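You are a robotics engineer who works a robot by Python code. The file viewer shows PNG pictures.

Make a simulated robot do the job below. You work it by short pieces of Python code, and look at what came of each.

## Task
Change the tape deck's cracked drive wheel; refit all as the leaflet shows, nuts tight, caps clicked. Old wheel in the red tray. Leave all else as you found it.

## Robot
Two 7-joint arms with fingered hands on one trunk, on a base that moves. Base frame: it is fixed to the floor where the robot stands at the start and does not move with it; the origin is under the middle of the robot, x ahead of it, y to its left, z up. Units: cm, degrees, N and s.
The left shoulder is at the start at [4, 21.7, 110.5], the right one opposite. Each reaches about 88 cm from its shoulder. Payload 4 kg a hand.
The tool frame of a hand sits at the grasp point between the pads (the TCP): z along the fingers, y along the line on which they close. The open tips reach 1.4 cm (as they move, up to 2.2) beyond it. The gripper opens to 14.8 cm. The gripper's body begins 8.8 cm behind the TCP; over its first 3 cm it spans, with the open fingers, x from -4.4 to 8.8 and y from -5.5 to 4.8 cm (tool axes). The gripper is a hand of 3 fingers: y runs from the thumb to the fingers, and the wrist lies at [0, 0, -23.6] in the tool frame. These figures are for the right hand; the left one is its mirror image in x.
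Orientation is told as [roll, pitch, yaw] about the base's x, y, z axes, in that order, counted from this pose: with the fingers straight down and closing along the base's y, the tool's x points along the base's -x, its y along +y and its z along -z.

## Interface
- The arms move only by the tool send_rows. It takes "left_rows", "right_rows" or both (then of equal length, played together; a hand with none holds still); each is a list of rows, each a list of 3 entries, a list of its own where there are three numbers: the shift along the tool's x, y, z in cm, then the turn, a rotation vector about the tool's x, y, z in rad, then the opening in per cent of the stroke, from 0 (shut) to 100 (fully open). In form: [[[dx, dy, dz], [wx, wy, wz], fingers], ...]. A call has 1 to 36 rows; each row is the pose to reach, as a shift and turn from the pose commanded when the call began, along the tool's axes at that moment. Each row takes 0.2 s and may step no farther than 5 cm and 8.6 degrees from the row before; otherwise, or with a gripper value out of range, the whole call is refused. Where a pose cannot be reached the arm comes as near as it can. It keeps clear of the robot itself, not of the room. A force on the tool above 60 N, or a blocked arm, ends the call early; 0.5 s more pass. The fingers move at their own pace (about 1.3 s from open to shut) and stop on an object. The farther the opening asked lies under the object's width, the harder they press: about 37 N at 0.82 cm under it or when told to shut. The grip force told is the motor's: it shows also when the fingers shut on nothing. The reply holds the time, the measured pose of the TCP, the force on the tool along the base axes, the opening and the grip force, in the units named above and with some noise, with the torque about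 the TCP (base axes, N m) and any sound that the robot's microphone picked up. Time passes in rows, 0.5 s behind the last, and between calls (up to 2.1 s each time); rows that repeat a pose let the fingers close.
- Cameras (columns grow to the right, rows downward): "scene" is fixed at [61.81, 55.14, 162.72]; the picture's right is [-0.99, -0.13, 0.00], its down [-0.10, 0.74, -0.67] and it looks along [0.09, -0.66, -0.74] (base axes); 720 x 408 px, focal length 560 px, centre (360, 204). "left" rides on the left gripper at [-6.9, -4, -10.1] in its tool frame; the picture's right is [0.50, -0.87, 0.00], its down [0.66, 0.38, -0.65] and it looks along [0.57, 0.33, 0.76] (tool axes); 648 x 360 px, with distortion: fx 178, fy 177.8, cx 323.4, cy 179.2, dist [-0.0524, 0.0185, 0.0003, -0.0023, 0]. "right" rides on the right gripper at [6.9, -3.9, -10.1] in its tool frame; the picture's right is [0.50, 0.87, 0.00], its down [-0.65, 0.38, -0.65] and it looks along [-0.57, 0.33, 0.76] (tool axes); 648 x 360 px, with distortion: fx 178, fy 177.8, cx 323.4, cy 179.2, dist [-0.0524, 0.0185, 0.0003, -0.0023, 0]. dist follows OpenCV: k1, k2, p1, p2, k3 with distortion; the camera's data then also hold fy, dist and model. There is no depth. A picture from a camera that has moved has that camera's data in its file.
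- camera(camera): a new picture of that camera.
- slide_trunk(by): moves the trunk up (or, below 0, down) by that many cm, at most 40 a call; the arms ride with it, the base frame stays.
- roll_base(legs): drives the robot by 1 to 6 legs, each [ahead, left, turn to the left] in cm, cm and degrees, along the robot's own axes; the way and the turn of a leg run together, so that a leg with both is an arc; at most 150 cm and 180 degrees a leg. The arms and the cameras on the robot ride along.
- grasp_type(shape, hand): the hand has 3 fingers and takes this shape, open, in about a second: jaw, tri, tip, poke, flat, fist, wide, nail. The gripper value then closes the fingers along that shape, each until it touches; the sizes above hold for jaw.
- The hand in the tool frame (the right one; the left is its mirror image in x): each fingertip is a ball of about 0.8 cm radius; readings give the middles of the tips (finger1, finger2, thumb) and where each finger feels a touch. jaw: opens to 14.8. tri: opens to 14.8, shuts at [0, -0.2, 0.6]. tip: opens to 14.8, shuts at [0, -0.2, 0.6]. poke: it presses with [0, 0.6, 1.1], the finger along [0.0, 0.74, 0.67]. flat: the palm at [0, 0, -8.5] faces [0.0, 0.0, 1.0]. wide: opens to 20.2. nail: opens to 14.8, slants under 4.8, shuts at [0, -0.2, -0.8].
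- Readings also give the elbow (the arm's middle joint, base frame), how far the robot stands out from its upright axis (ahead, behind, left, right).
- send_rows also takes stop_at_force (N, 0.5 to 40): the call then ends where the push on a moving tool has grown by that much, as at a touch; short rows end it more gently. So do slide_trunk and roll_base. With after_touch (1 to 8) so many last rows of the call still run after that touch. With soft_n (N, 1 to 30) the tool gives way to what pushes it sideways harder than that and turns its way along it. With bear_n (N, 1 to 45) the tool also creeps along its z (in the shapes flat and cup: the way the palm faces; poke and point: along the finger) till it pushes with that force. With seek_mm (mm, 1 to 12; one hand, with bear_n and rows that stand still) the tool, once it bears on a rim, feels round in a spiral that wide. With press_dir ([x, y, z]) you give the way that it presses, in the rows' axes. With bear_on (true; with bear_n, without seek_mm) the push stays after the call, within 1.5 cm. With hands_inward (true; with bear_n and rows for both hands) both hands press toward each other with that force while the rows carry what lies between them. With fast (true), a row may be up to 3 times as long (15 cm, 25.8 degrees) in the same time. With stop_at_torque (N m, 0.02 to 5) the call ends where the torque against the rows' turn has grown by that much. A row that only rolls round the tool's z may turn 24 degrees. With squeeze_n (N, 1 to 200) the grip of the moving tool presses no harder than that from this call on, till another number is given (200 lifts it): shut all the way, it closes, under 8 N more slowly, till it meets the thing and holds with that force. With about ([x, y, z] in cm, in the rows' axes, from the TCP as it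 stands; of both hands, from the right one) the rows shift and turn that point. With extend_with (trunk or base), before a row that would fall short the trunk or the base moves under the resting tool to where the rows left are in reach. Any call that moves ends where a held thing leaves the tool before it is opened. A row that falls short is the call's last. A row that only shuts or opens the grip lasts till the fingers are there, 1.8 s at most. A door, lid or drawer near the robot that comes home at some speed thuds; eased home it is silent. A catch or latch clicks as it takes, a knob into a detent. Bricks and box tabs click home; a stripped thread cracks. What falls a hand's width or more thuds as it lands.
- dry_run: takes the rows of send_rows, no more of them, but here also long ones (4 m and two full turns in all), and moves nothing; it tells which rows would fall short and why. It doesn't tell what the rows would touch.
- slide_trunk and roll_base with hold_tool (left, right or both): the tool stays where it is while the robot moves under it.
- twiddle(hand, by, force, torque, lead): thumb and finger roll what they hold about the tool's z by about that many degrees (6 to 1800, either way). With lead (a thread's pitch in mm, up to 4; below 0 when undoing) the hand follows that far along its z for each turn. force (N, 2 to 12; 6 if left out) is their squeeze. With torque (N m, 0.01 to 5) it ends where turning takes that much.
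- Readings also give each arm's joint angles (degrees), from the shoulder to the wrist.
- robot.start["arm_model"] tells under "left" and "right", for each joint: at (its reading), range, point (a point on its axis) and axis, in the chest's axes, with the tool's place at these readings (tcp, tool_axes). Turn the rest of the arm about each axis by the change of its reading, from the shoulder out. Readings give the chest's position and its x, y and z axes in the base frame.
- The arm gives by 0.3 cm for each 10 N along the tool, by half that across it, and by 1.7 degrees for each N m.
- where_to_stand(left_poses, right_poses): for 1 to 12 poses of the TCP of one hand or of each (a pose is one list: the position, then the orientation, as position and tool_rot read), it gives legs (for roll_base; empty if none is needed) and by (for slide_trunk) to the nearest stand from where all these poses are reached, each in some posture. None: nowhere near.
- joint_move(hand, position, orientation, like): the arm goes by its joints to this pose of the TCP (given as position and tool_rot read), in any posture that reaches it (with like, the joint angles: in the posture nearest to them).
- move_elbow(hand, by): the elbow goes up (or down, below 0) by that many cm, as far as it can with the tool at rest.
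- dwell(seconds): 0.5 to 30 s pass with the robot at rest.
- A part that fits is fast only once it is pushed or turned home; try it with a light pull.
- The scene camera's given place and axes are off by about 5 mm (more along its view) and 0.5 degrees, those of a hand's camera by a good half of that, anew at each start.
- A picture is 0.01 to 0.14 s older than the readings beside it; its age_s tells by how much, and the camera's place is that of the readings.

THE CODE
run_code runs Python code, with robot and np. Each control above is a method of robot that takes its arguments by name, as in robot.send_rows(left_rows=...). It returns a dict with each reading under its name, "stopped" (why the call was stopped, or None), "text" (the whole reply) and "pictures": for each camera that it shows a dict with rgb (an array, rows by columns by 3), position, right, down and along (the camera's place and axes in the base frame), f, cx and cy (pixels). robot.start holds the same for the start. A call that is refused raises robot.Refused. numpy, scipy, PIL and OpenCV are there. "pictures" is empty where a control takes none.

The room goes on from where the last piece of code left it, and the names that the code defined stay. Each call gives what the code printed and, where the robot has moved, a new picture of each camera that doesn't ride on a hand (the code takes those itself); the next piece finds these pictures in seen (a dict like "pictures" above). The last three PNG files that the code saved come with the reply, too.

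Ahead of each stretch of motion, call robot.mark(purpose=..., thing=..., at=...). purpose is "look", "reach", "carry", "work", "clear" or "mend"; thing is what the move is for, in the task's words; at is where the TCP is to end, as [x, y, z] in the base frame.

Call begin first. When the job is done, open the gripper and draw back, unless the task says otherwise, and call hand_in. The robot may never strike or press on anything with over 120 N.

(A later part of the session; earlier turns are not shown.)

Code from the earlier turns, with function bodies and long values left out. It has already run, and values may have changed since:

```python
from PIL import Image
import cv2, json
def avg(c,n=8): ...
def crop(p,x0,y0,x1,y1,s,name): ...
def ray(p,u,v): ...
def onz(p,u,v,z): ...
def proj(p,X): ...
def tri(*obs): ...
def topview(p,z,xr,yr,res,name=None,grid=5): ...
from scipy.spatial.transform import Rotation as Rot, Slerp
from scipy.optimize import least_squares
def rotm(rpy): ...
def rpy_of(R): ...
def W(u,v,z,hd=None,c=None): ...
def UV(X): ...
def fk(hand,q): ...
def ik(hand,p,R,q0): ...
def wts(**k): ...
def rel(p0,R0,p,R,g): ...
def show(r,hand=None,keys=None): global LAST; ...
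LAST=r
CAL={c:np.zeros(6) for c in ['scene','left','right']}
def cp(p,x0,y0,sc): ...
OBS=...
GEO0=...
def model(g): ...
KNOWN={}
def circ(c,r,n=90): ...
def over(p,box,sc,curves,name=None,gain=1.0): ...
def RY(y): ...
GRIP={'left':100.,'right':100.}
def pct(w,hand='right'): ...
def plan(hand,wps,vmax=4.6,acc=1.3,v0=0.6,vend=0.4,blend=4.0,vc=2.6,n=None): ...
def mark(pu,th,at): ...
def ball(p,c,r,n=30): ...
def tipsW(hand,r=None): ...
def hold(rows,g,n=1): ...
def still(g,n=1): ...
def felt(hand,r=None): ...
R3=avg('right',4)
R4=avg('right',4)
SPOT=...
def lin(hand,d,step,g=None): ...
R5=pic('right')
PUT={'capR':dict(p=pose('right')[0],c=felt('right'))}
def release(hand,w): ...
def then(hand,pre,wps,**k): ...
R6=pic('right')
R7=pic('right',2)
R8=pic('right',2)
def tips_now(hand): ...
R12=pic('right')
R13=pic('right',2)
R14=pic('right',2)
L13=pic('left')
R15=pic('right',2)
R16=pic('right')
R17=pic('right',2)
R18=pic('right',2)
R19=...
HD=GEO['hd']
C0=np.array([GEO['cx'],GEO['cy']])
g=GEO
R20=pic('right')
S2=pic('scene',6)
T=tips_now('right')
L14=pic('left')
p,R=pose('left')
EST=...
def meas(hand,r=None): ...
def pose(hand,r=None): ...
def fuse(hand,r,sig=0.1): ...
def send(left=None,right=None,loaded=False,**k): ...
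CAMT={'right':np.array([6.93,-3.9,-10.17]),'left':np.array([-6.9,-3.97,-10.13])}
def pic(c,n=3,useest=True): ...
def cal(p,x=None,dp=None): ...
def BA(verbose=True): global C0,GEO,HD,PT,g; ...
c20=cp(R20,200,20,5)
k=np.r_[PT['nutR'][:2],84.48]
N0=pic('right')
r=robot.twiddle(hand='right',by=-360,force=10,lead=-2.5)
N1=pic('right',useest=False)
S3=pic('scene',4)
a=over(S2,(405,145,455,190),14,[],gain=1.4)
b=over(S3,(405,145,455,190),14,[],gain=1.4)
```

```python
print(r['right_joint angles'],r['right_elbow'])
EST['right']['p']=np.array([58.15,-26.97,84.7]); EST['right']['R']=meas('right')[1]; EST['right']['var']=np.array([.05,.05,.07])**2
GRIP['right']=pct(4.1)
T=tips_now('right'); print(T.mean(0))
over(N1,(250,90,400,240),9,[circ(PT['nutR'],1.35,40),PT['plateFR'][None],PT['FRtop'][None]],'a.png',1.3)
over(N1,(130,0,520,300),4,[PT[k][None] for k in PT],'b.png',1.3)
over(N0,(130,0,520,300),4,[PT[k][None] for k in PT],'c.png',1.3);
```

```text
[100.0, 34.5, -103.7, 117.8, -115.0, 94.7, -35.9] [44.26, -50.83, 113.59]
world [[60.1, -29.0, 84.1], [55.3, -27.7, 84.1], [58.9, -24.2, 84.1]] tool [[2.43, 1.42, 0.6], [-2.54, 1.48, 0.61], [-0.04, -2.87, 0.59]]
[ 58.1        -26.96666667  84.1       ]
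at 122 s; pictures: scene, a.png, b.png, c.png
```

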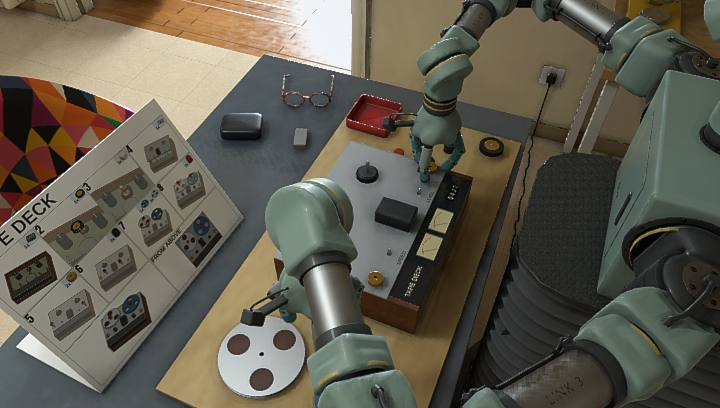

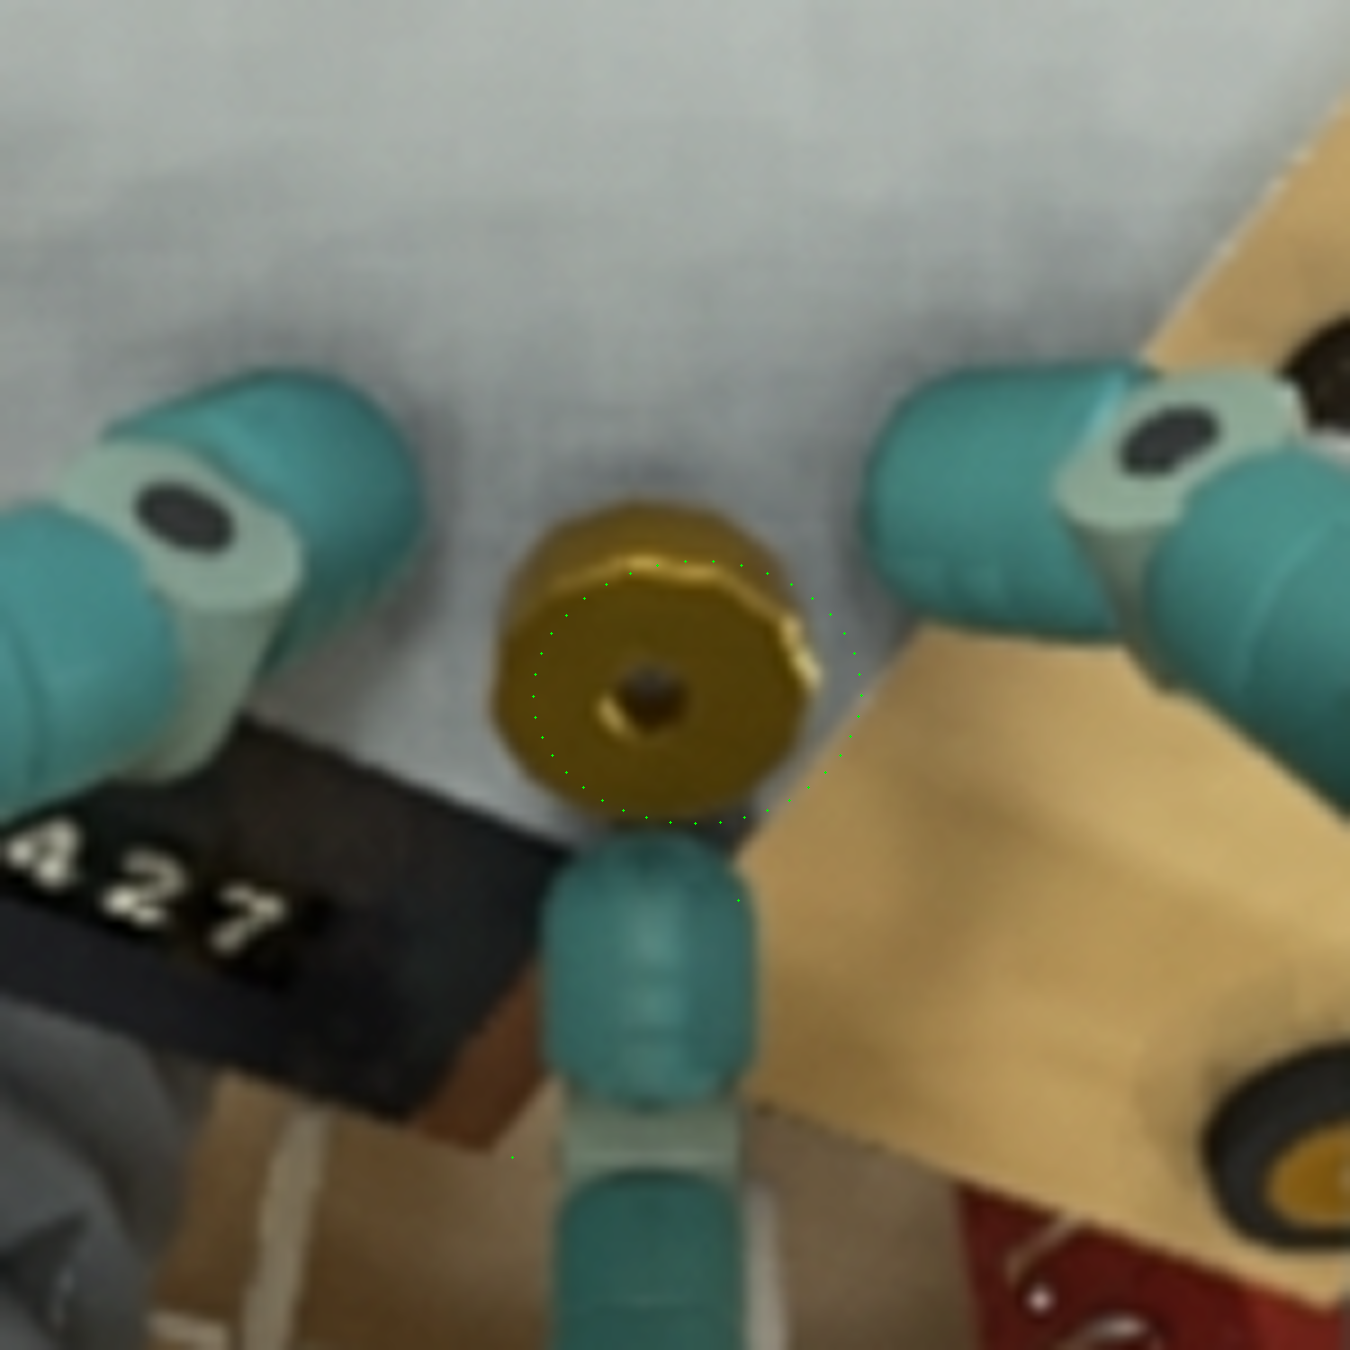

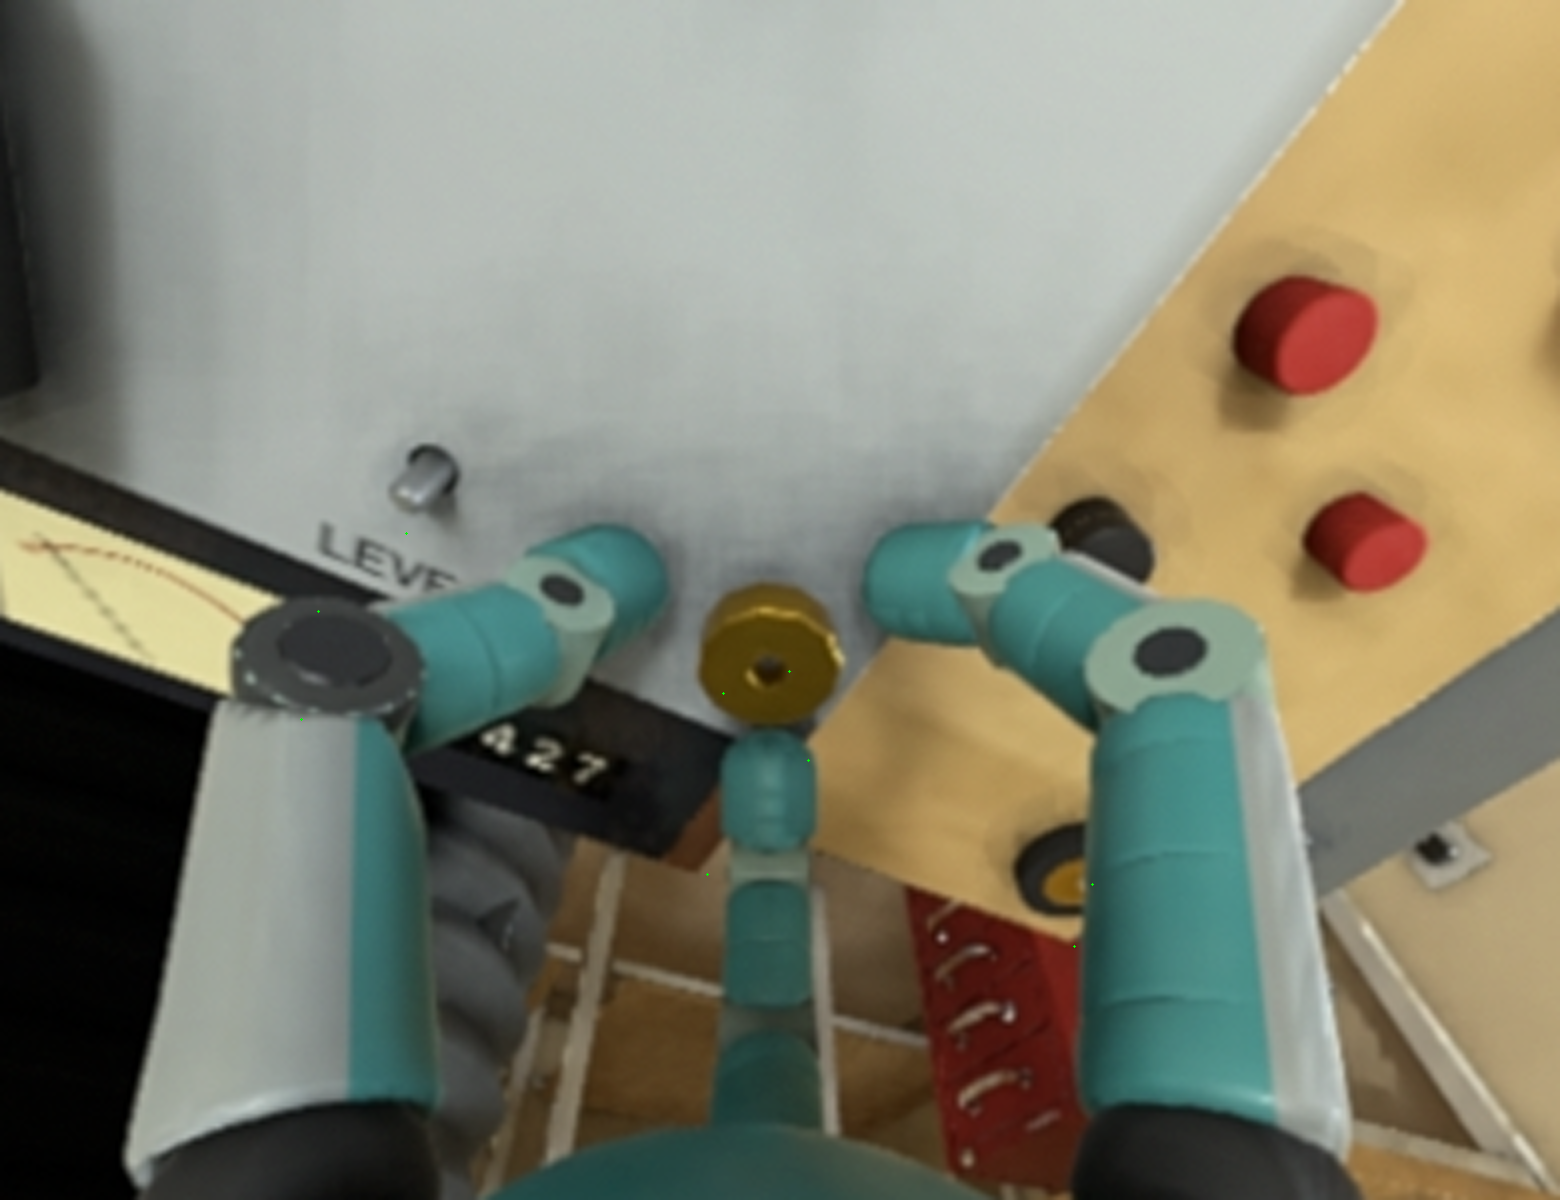

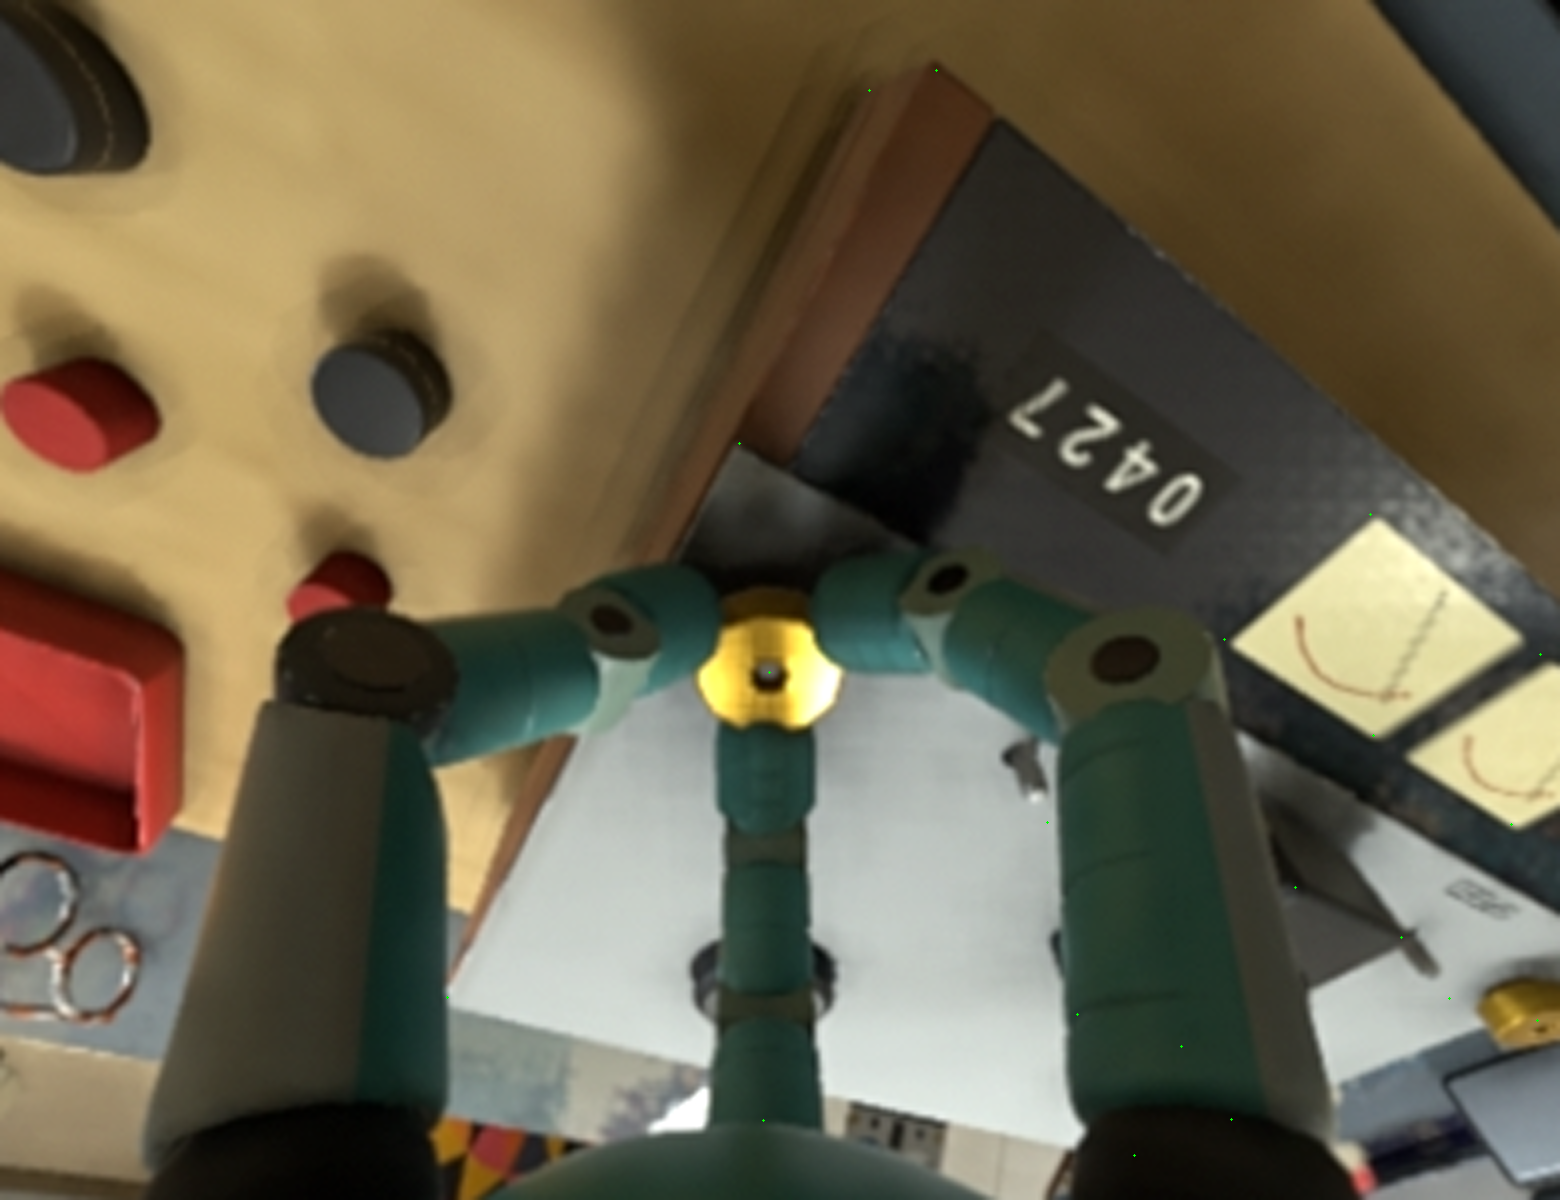

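```python
EST['right']['p']=np.array([58.12,-26.97,84.7]); EST['right']['var']=np.array([.03,.03,.03])**2
def yawrel(hand): 
    return rpy_of(pose(hand)[1])[2]-HD
def roll_rows(deg,g,shift=(0,0,0),vmax=23.5,ramp=(10,18),start=0.):
    """deg: turn seen from above, counter-clockwise positive"""
    n=len(ramp); m=0
    while 2*sum(ramp)+m*vmax<abs(deg): m+=1
    st=np.array(list(ramp)+[vmax]*m+list(ramp[::-1]),float); st*=abs(deg)/st.sum()
    return [[[float(x) for x in shift],[0,0,float(-np.radians(start+np.sign(deg)*a))],float(g)] for a in np.cumsum(st)]
print(yawrel('right'))
for lo,hi in [(-30,290),(-45,300)]:
    rows=roll_rows(lo-180,28); rows+=roll_rows(hi-lo,28,start=lo-180)
    print(len(rows),robot.dry_run(right_rows=rows)['text'])
```

```text
179.63457575572494
27 every row is in reach
right fingertips at the last pose, as now bent (base frame): [[59.3, -24.3, 84.1], [59.8, -29.3, 84.1], [55.2, -27.2, 84.1]]
29 every row is in reach
right fingertips at the last pose, as now bent (base frame): [[58.8, -24.2, 84.1], [60.2, -29.0, 84.1], [55.3, -27.7, 84.1]]
at 122 s; pictures: scene
```

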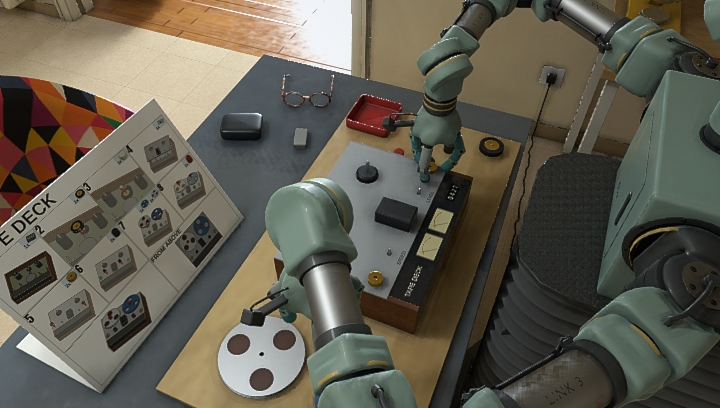

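```python
mark('work','right nut',np.r_[PT['nutR'][:2],85.3])
rows=roll_rows(-15-yawrel('right'),28)
rows+=[[[0,0,0.15],rows[-1][1],28.],[[0,0,0.15],rows[-1][1],0.]]
r=send(right=rows,squeeze_n=15,loaded=True); print(r['right_joint angles']); felt('right')
N2=pic('right',2); z0=pose('right')[0][2]
r=send(right=roll_rows(315,0),bear_n=3,press_dir=[0,0,-1],loaded=True); print(r['right_joint angles']); felt('right')
N3=pic('right',2); print(tips_now('right').mean(0))
a=over(N2,(260,100,390,220),6,[],gain=1.2); b=over(N3,(260,100,390,220),6,[],gain=1.2)
Image.fromarray(np.hstack([a,b])).save('a.png')
S4=pic('scene',4); a=over(S3,(405,145,455,190),14,[],gain=1.4); b=over(S4,(405,145,455,190),14,[],gain=1.4); Image.fromarray(np.hstack([a,b])).save('b.png')
```

```text
t=125.5 | right pos [58.2, -27.02, 84.48] uv [ -4.97 -14.63  84.48] rot [-0.1, 0.2, -30.5] F [-1.4, -0.2, -0.2] M [0.0, 0.01, -0.03] w 1.96 gf 14.7 | right_touch: [[1.13, 0.63, 0.56], [-1.19, 0.56, 0.56], [0.11, -1.27, 0.61]] | right joints allow a turn about the tool's z of: [50.0, -330.0]
   est right [ 58.12 -26.97  84.55] [ -5.06 -14.61  84.55] rot [ -0.24   0.14 -30.53] resid [ 0.08 -0.05 -0.07]
[79.2, 34.5, -76.5, 117.8, -138.7, 125.5, 142.8]
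tips [[1.46, 1.0, 0.65], [-1.55, 1.01, 0.6], [-0.06, -1.81, 0.6]] centre(tool) [-0.05 -0.  ] dia 2.02 world [ 58.24 -27.04  83.86] uv [ -4.92 -14.65  83.86]
t=129.6 | right pos [58.07, -26.8, 84.7] uv [ -5.15 -14.46  84.7 ] rot [-0.1, -0.1, -75.2] F [2.3, -0.4, -3.2] M [0.03, 0.01, -0.06] w 2.03 gf 15.4 | right_touch: [[1.22, 0.58, 0.61], [-1.26, 0.53, 0.58], [-0.01, -1.31, 0.61]] | right joints allow a turn about the tool's z of: [360.0, -20.0]
   est right [ 58.12 -26.97  84.7 ] [ -5.06 -14.6   84.7 ] rot [-2.700e-01 -7.000e-02 -7.553e+01] resid [-0.05  0.17  0.15]
[109.0, 31.9, -115.8, 118.2, -106.2, 81.7, -152.2]
tips [[1.45, 0.9, 0.6], [-1.44, 0.94, 0.61], [-0.06, -1.81, 0.6]] centre(tool) [-0.01 -0.06] dia 1.9 world [ 58.01 -26.83  84.1 ] uv [ -5.2 -14.5  84.1]
world [[58.6, -25.3, 84.2], [59.4, -28.2, 84.2], [56.4, -27.4, 84.2]] tool [[1.5, 0.88, 0.49], [-1.51, 0.93, 0.5], [0.01, -1.77, 0.51]]
[ 58.13333333 -26.96666667  84.2       ]
at 130 s; pictures: scene, a.png, b.png
```

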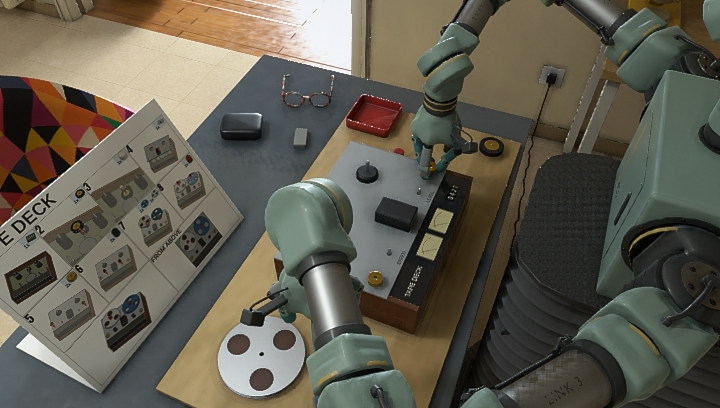

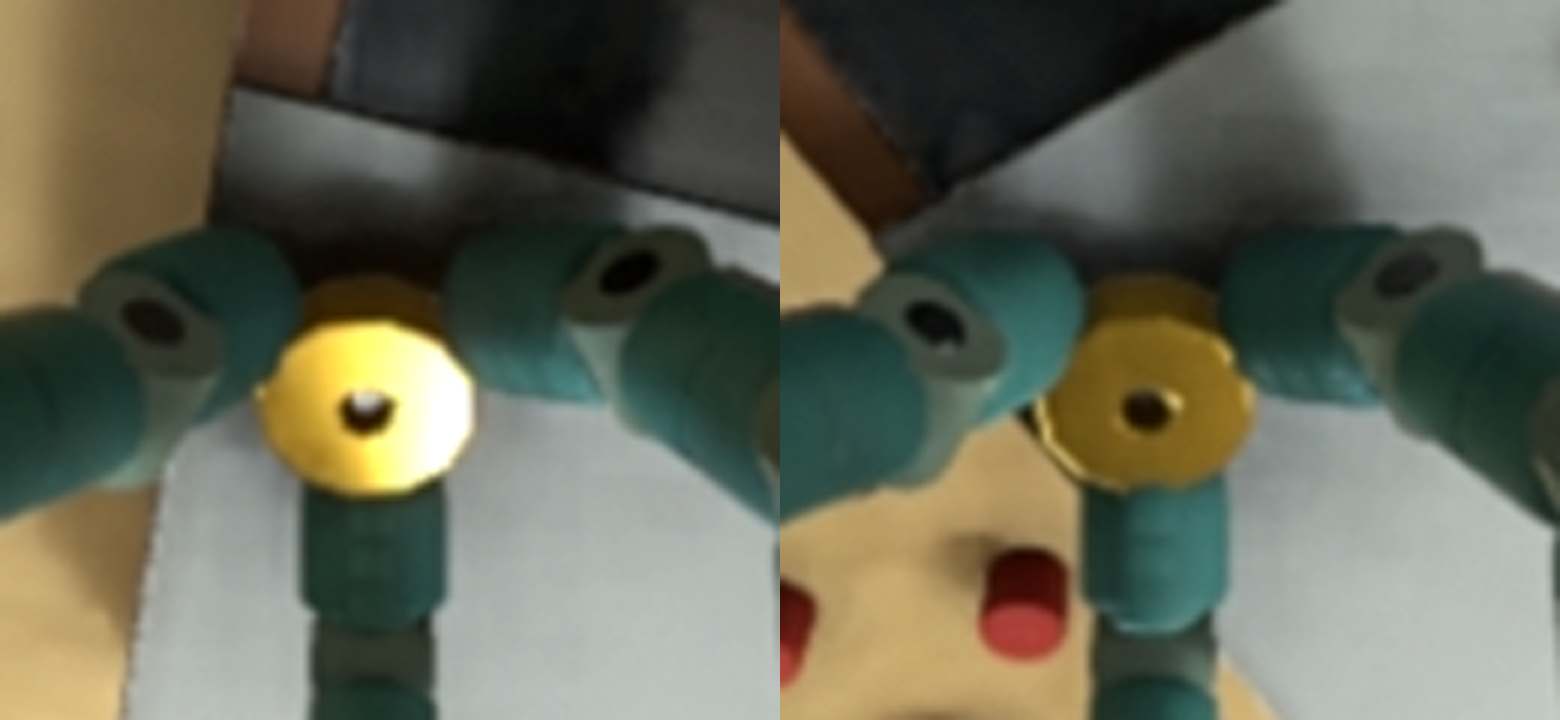

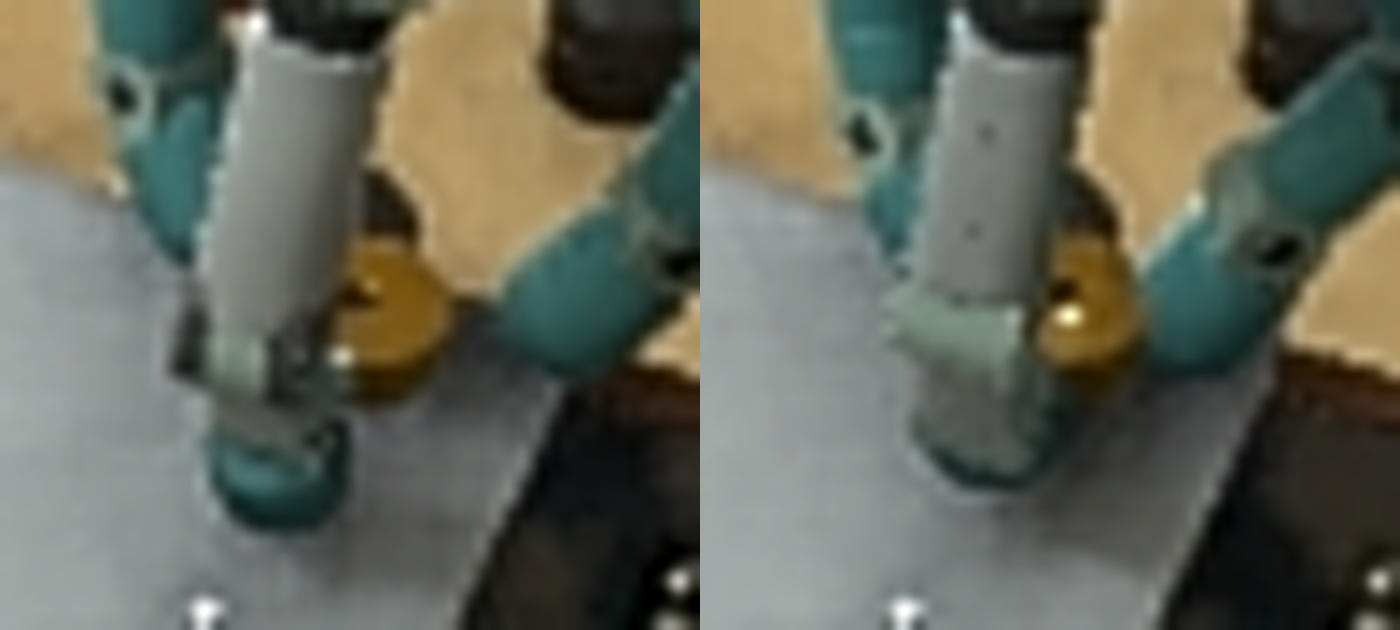

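```python
def cmd_sync(hand,tipz=0.6,xy=True):
    t=robot.dry_run(**{hand+'_rows':still(GRIP[hand])})['text']
    T=np.array(json.loads(t[t.index('[['):t.index(']]')+2])); R=EST[hand]['R']
    tt=np.array(LAST[hand+'_fingertips']).mean(0)
    p=T.mean(0)-R@tt
    if xy: EST[hand]['p']=p; EST[hand]['var']=np.full(3,.05**2)
    else: EST[hand]['p'][2]=p[2]; EST[hand]['var'][2]=.04**2
    return p
def holepix(P):
    a=P['rgb'][150:190,305:342].astype(float); v=cv2.GaussianBlur(a[...,0],(0,0),1.6)-cv2.GaussianBlur(a[...,0],(0,0),5)
    v=v[10:30,10:27]; j,i=np.unravel_index(v.argmin(),v.shape); return 315+i,160+j
def undo_stroke(lower=0.12):
    rows=[[[0,0,0],[0,0,0],28.]]+roll_rows(-315,28)
    rows+=[[[0,0,lower],rows[-1][1],28.],[[0,0,lower],rows[-1][1],0.]]
    r=send(right=rows,squeeze_n=15,loaded=True); z0=pose('right')[0][2]
    r=send(right=roll_rows(315,0),bear_n=3,press_dir=[0,0,-1],loaded=True)
    z1=cmd_sync('right',xy=False)[2]; P=pic('right',2)
    print('   rise',round(z1-z0,2),'z',round(z1,2),'hole',holepix(P)); return z1-z0,P
print(cmd_sync('right',xy=False),holepix(N3)); EST['right']['R']=RY(300)
ims=[]
for i in range(2):
    d,P=undo_stroke(0.22 if i==0 else 0.12); ims.append(over(P,(260,100,390,220),6,[],gain=1.2))
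    if d>0.6: break
Image.fromarray(np.hstack(ims)).save('a.png')
```

```text
[ 58.12208947 -26.95157788  84.80335296] (np.int64(321), np.int64(168))
t=136.9 | right pos [58.09, -26.88, 84.53] uv [ -5.11 -14.53  84.53] rot [-0.2, 0.2, -30.6] F [-1.2, -1.1, 0.2] M [0.02, 0.03, -0.02] w 2.15 gf 10.8 | right_touch: [[1.25, 0.56, 0.54], [-1.21, 0.61, 0.5], [-0.06, -1.19, 0.63]] | right joints allow a turn about the tool's z of: [50.0, -330.0]
   est right [ 58.12 -26.97  84.58] [ -5.06 -14.6   84.58] rot [  0.     0.   -30.53] resid [-0.03  0.09 -0.05]
t=141.0 | right pos [58.21, -26.83, 84.59] uv [ -5.01 -14.45  84.59] rot [0.1, 0.0, -75.2] F [2.4, 0.5, -1.2] M [-0.01, -0.01, -0.01] w 2.17 gf 14.8 | right_touch: [[1.15, 0.61, 0.51], [-1.19, 0.67, 0.52], [-0.05, -1.29, 0.59]] | right joints allow a turn about the tool's z of: [360.0, -20.0]
   est right [ 58.12 -26.96  84.59] [ -5.06 -14.6   84.59] rot [  0.     0.   -75.53] resid [0.09 0.14 0.01]
   rise 0.11 z 84.69 hole (np.int64(321), np.int64(169))
t=147.0 | right pos [58.1, -26.86, 84.65] uv [ -5.1  -14.51  84.65] rot [0.0, 0.1, -30.4] F [-0.5, -1.3, 0.3] M [-0.01, 0.02, -0.01] w 1.97 gf 15.0 | right_touch: [[1.07, 0.62, 0.57], [-1.17, 0.62, 0.5], [-0.02, -1.21, 0.63]] | right joints allow a turn about the tool's z of: [50.0, -330.0]
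   est right [ 58.12 -26.96  84.57] [ -5.06 -14.6   84.57] rot [  0.     0.   -30.53] resid [-0.02  0.1   0.08]
t=151.1 | right pos [58.1, -26.73, 85.86] uv [ -5.14 -14.38  85.86] rot [-0.3, -0.1, -75.6] F [0.0, 0.1, 0.1] M [0.01, 0.0, 0.02] w 2.01 gf 15.1 | right_touch: [[1.26, 0.51, 0.66], [-1.22, 0.65, 0.54], [-0.01, -1.26, 0.55]] | right joints allow a turn about the tool's z of: [360.0, -20.0]
   est right [ 58.12 -26.95  85.85] [ -5.06 -14.59  85.85] rot [  0.     0.   -75.53] resid [-0.02  0.23  1.29]
   rise 1.14 z 85.71 hole (np.int64(321), np.int64(169))
at 151 s; pictures: scene, a.png
```

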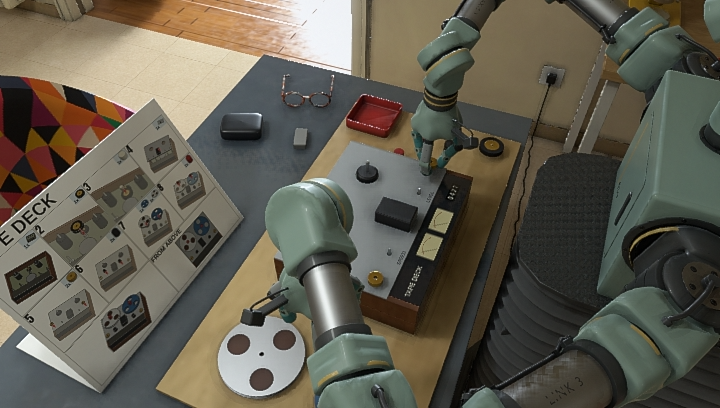

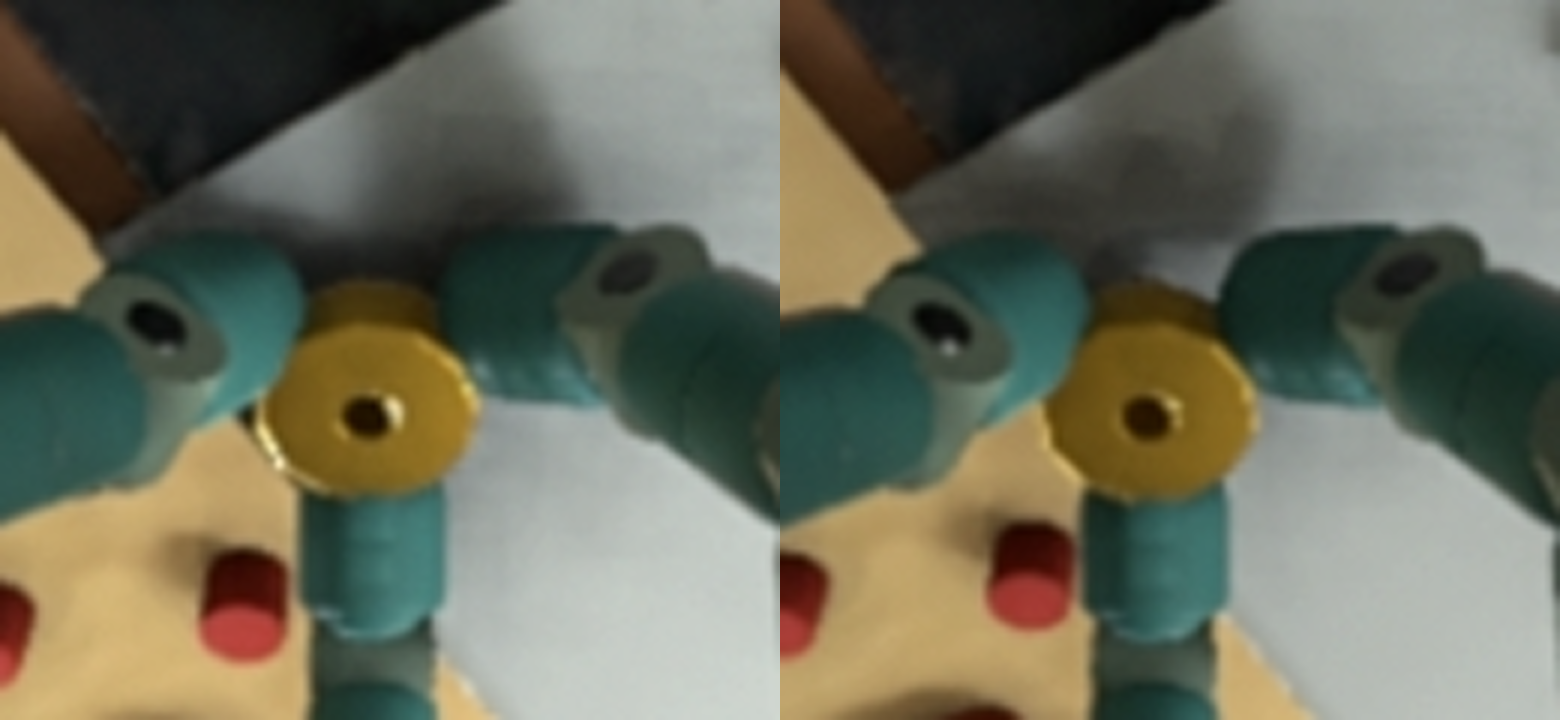

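```python
NUTH=pic('right',2)
p=pose('right')[0]; t=W(*SPOT['nutR'],75.7)
mark('carry','right nut',t)
rows=plan('right',[dict(p=np.r_[p[:2],88.3],R=RY(275),b=2),dict(p=W(*SPOT['nutR'],88),R=RY(200),b=4),dict(p=W(*SPOT['nutR'],80),R=RY(125),b=0),dict(p=t+[0,0,.55],R=RY(120),b=0),dict(p=t,v=0.3)],vend=0.2,vc=4.6)
print(len(rows),robot.dry_run(right_rows=rows)['text'])
r=send(right=rows); X=felt('right')
P=pic('right',2); over(P,(150,20,520,300),4,[],'a.png',1.3); print(holepix(P))
```

```text
28 right hand would fall short: row 27, 28 (row 27: joint 3, 7 at its end (1 is at the shoulder); short by 0.2 cm and 149.0 degrees; another posture of the arm reaches the last pose; with extend_with the robot looks for a place from which the rows are in reach)
right fingertips at the last pose, as now bent (base frame): [[51.2, -37.2, 75.1], [50.4, -34.2, 75.2], [53.3, -35.1, 75.1]]
t=157.1 | right pos [51.62, -35.46, 75.94] uv [ -9.04 -24.53  75.94] rot [-0.1, -0.1, 104.6] F [0.0, -0.1, 0.2] M [0.03, -0.02, -0.02] w 2.01 gf 15.4 | right_touch: [[1.16, 0.53, 0.56], [-1.28, 0.41, 0.43], [0.04, -1.37, 0.54]] | right joints allow a turn about the tool's z of: [180.0, -210.0]
   est right [ 51.66 -35.45  75.74] [ -9.01 -24.5   75.74] rot [-2.000e-02 -3.000e-02  1.045e+02] resid [-0.05 -0.01  0.24]
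tips [[1.48, 0.77, 0.53], [-1.66, 0.83, 0.54], [0.06, -1.86, 0.61]] centre(tool) [-0.11 -0.07] dia 1.99 world [ 51.66 -35.34  75.38] uv [ -9.04 -24.4   75.38]
(np.int64(319), np.int64(169))
at 157 s; pictures: scene, a.png
```

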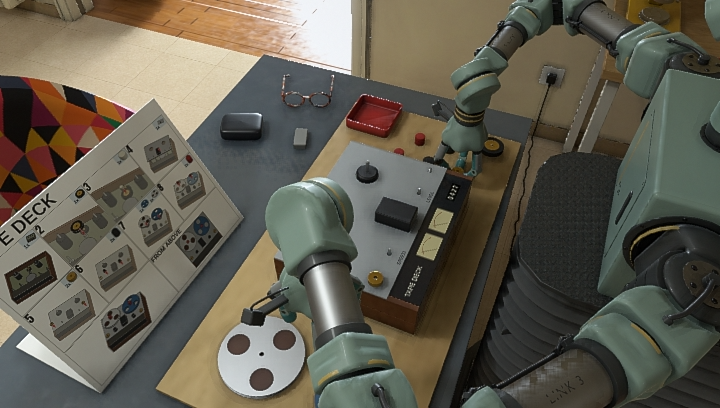

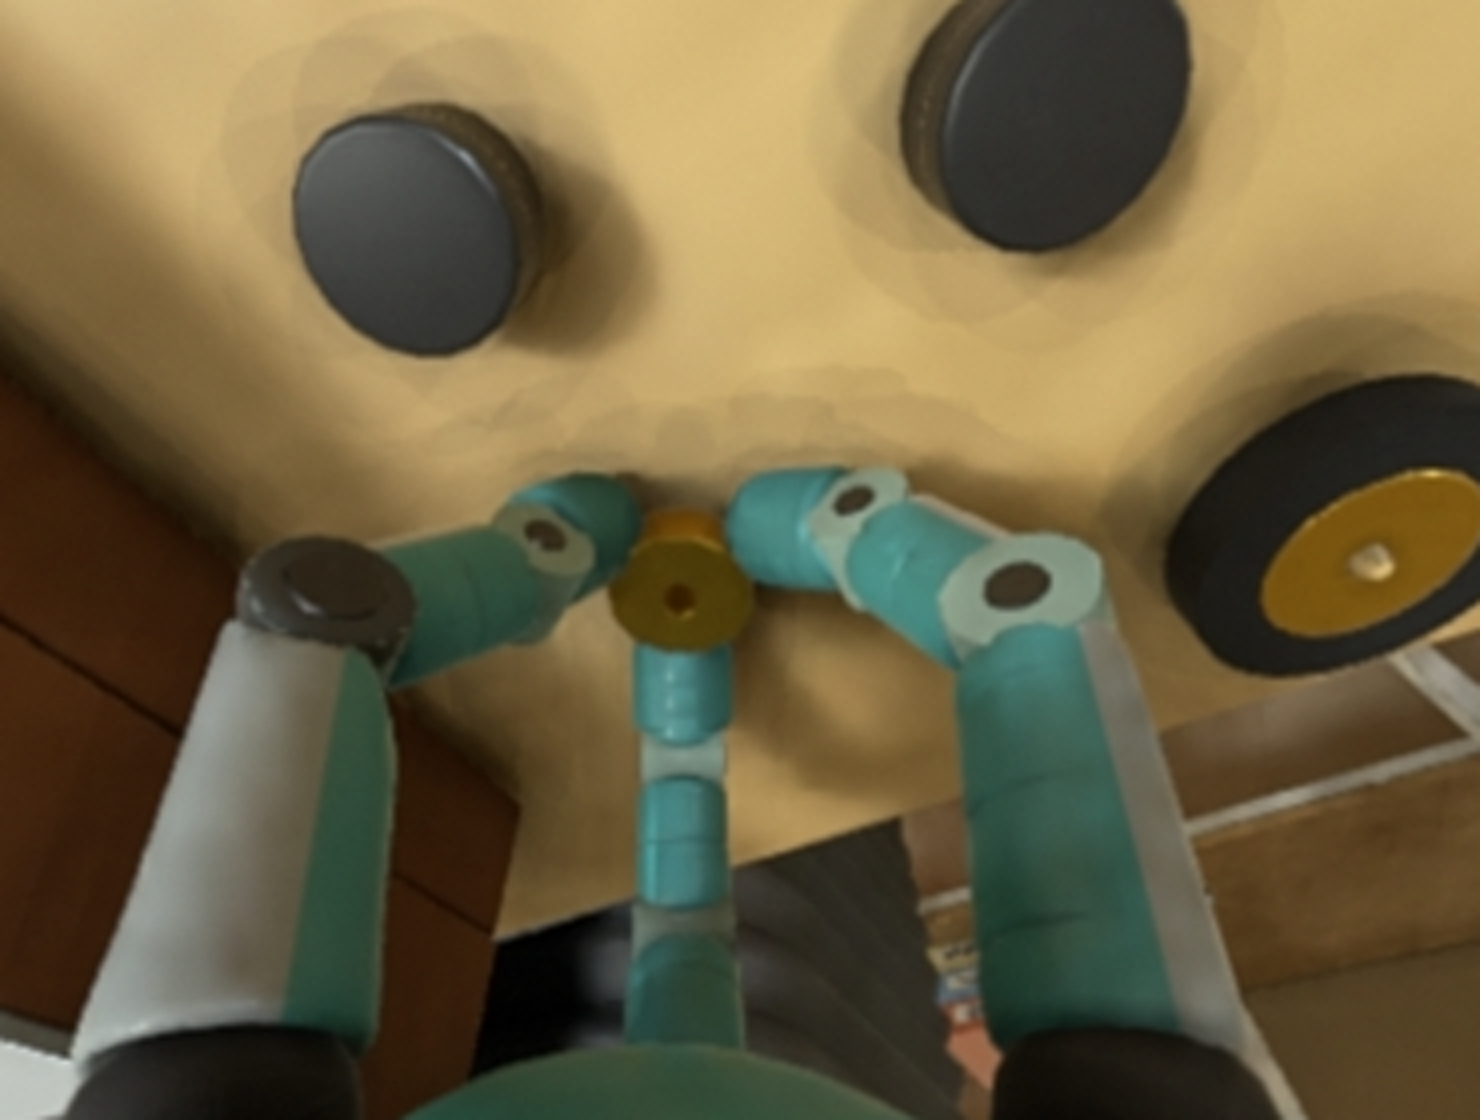

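```python
_plan=plan
def plan(*a,**k):
    rows=_plan(*a,**k); prev=np.zeros(3)
    for r_ in rows:
        w=np.array(r_[1]); n=np.linalg.norm(w)
        if n>1e-6:
            w2=w*(n-2*np.pi)/n
            if np.linalg.norm(w2-prev)<np.linalg.norm(w-prev): w=w2
        r_[1]=[float(x) for x in w]; prev=w
    return rows
def ok(**k):
    t=robot.dry_run(**{h+'_rows':v for h,v in k.items()})['text']
    if not t.startswith('every row'): raise RuntimeError(t)
r=send(right=lin('right',[0,0,-0.5],0.1),stop_at_force=1.5); print(cmd_sync('right',xy=False)); X=felt('right')
PUT['nutR']=dict(p=pose('right')[0],c=X,R=pose('right')[1])
p=pose('right')[0]
mark('clear','right nut',p+[0,0,3])
r=send(right=release('right',4.1))
k=np.r_[PT['nutL'][:2],84.5]
mark('reach','left nut',k)
rows=plan('right',[dict(p=np.r_[p[:2],90.3],R=RY(110),b=5),dict(p=np.r_[k[:2],90.3],R=RY(15),b=3.5),dict(p=k+[0,0,2],R=RY(0),b=0),dict(p=k,v=0.9)])
print(len(rows)); ok(right=rows)
r=send(right=rows); print(r['right_joint angles'])
P=pic('right'); NL0=P; over(P,(200,20,450,260),5,[circ(PT['nutL'],1.35,40)],'a.png',1.2);
```

```text
t=158.2 | STOPPED: stopped in row 3 (right hand): the force on the tool changed by as much as was asked; the commanded pose now lies on the row's line, as far along as the tool got | right pos [51.62, -35.57, 75.82] uv [ -9.02 -24.63  75.82] rot [-0.2, -0.2, 104.6] F [0.8, 1.1, 0.0] M [0.02, 0.0, 0.04] w 2.01 gf 15.2 | right_touch: [[1.1, 0.44, 0.59], [-1.25, 0.49, 0.52], [0.0, -1.34, 0.67]] | right joints allow a turn about the tool's z of: [180.0, -210.0] | stopped in row 3 (right hand): the force on the tool changed by as much as was asked; the commanded pose now lies on the row's line, as far along as the tool got
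   est right [ 51.66 -35.47  75.82] [ -9.01 -24.52  75.82] rot [-7.0000e-02 -7.0000e-02  1.0452e+02] resid [-0.04 -0.12  0.58]
[ 51.65898658 -35.42794258  75.72651391]
tips [[1.48, 0.77, 0.53], [-1.66, 0.83, 0.54], [0.06, -1.86, 0.61]] centre(tool) [-0.11 -0.07] dia 1.99 world [ 51.66 -35.45  75.26] uv [ -9.01 -24.5   75.26]
t=159.4 | right pos [51.74, -35.41, 75.71] uv [ -8.94 -24.45  75.71] rot [-0.1, -0.1, 104.6] F [0.0, -0.1, 0.6] M [0.02, -0.03, 0.02] w 4.39 gf 0.0 | left_mean force: [0.19, 0.11, -0.03] | right_mean force: [-0.23, -0.07, 0.54] | right joints allow a turn about the tool's z of: [180.0, -210.0]
   est right [ 51.67 -35.46  75.72] [ -9.   -24.51  75.72] rot [-8.0000e-02 -8.0000e-02  1.0454e+02] resid [ 0.08  0.06 -0.02]
25
t=164.8 | right pos [65.93, 1.34, 84.5] uv [-5.11 14.76 84.5 ] rot [-0.4, -0.1, -15.5] F [0.1, -0.9, 2.6] M [0.05, 0.03, 0.02] w 4.38 gf 0.1 | right_touch: [[2.27, 1.42, 1.5], None, None] | right joints allow a turn about the tool's z of: [50.0, -320.0]
   est right [65.98  1.22 84.5 ] [-5.04 14.65 84.5 ] rot [ -0.1   -0.03 -15.53] resid [-0.06  0.16  0.  ]
[85.3, -11.0, -85.0, 79.5, -135.2, 116.9, 140.9]
at 165 s; pictures: scene, a.png
```

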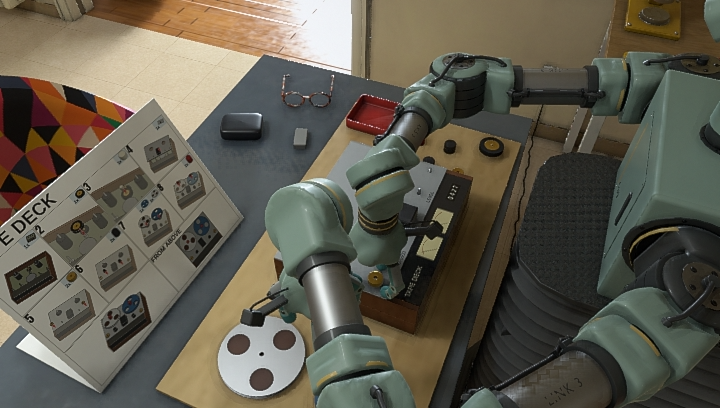

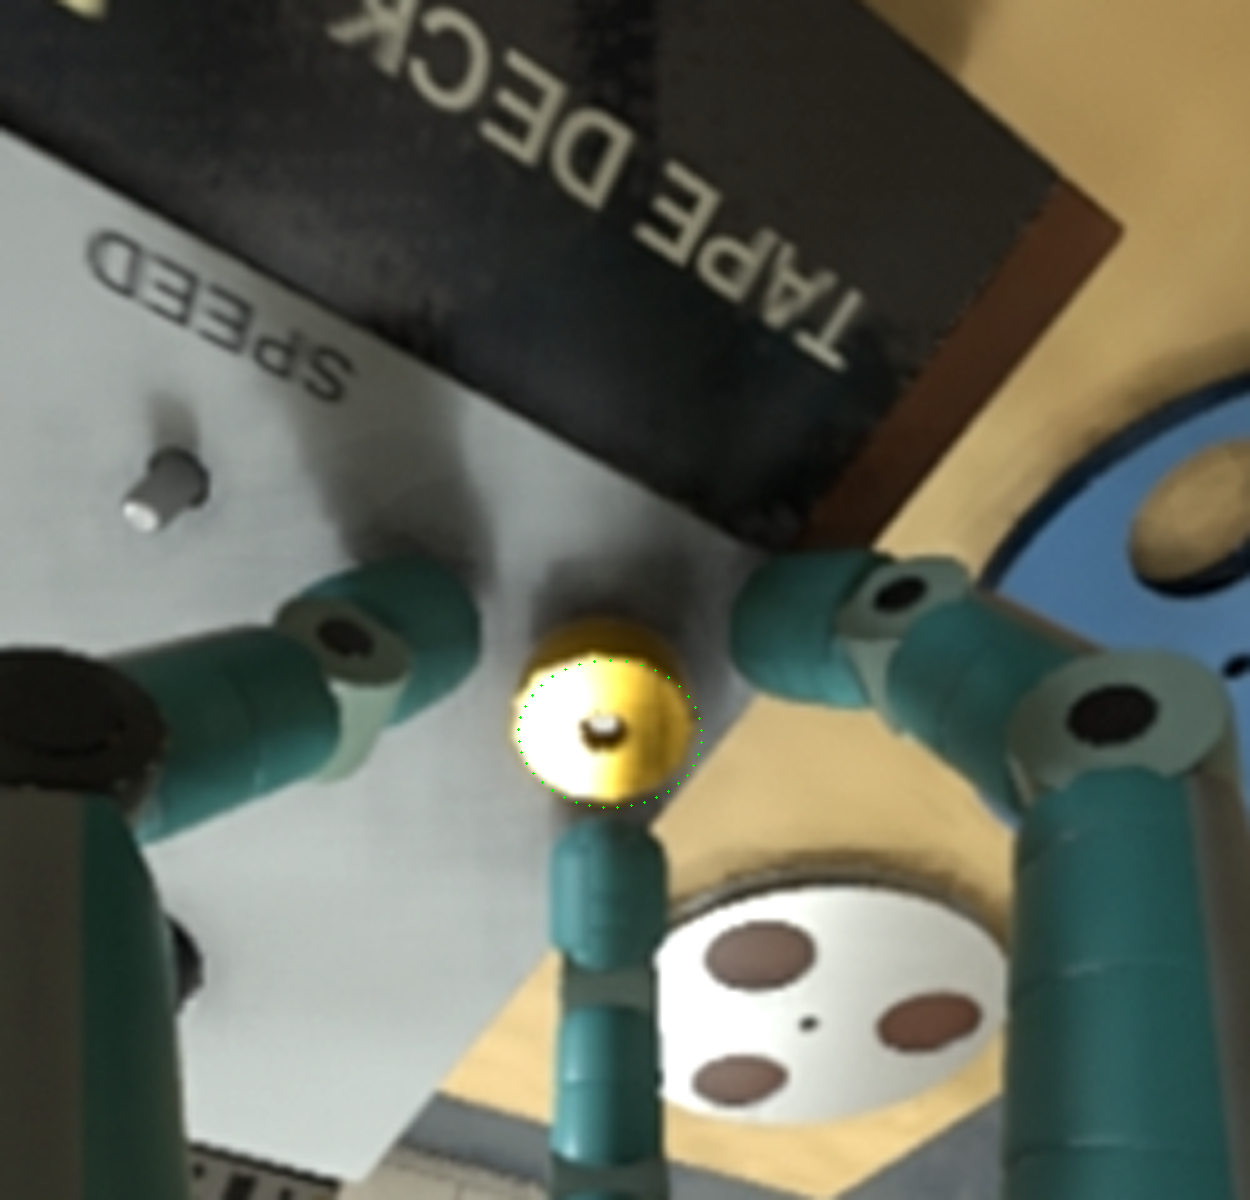

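```python
print(robot.dry_run(right_rows=roll_rows(300,28))['text'])
print(robot.dry_run(right_rows=roll_rows(300,28)+roll_rows(-315,28,start=300))['text'])
print(UV(LAST['left_position']),UV(LAST['left_elbow']),LAST['left_joint angles'])
```

```text
every row is in reach
right fingertips at the last pose, as now bent (base frame): [[66.7, 3.9, 83.8], [68.0, -0.9, 83.9], [63.2, 0.5, 83.8]]
every row is in reach
right fingertips at the last pose, as now bent (base frame): [[64.6, 3.7, 83.8], [68.9, 1.1, 83.9], [64.5, -1.3, 83.8]]
[-2.98 30.93 93.04] [-22.99  50.27 113.2 ] [102.0, 59.8, -90.9, 110.3, -121.4, 118.9, 10.7]
at 165 s; pictures: scene
```

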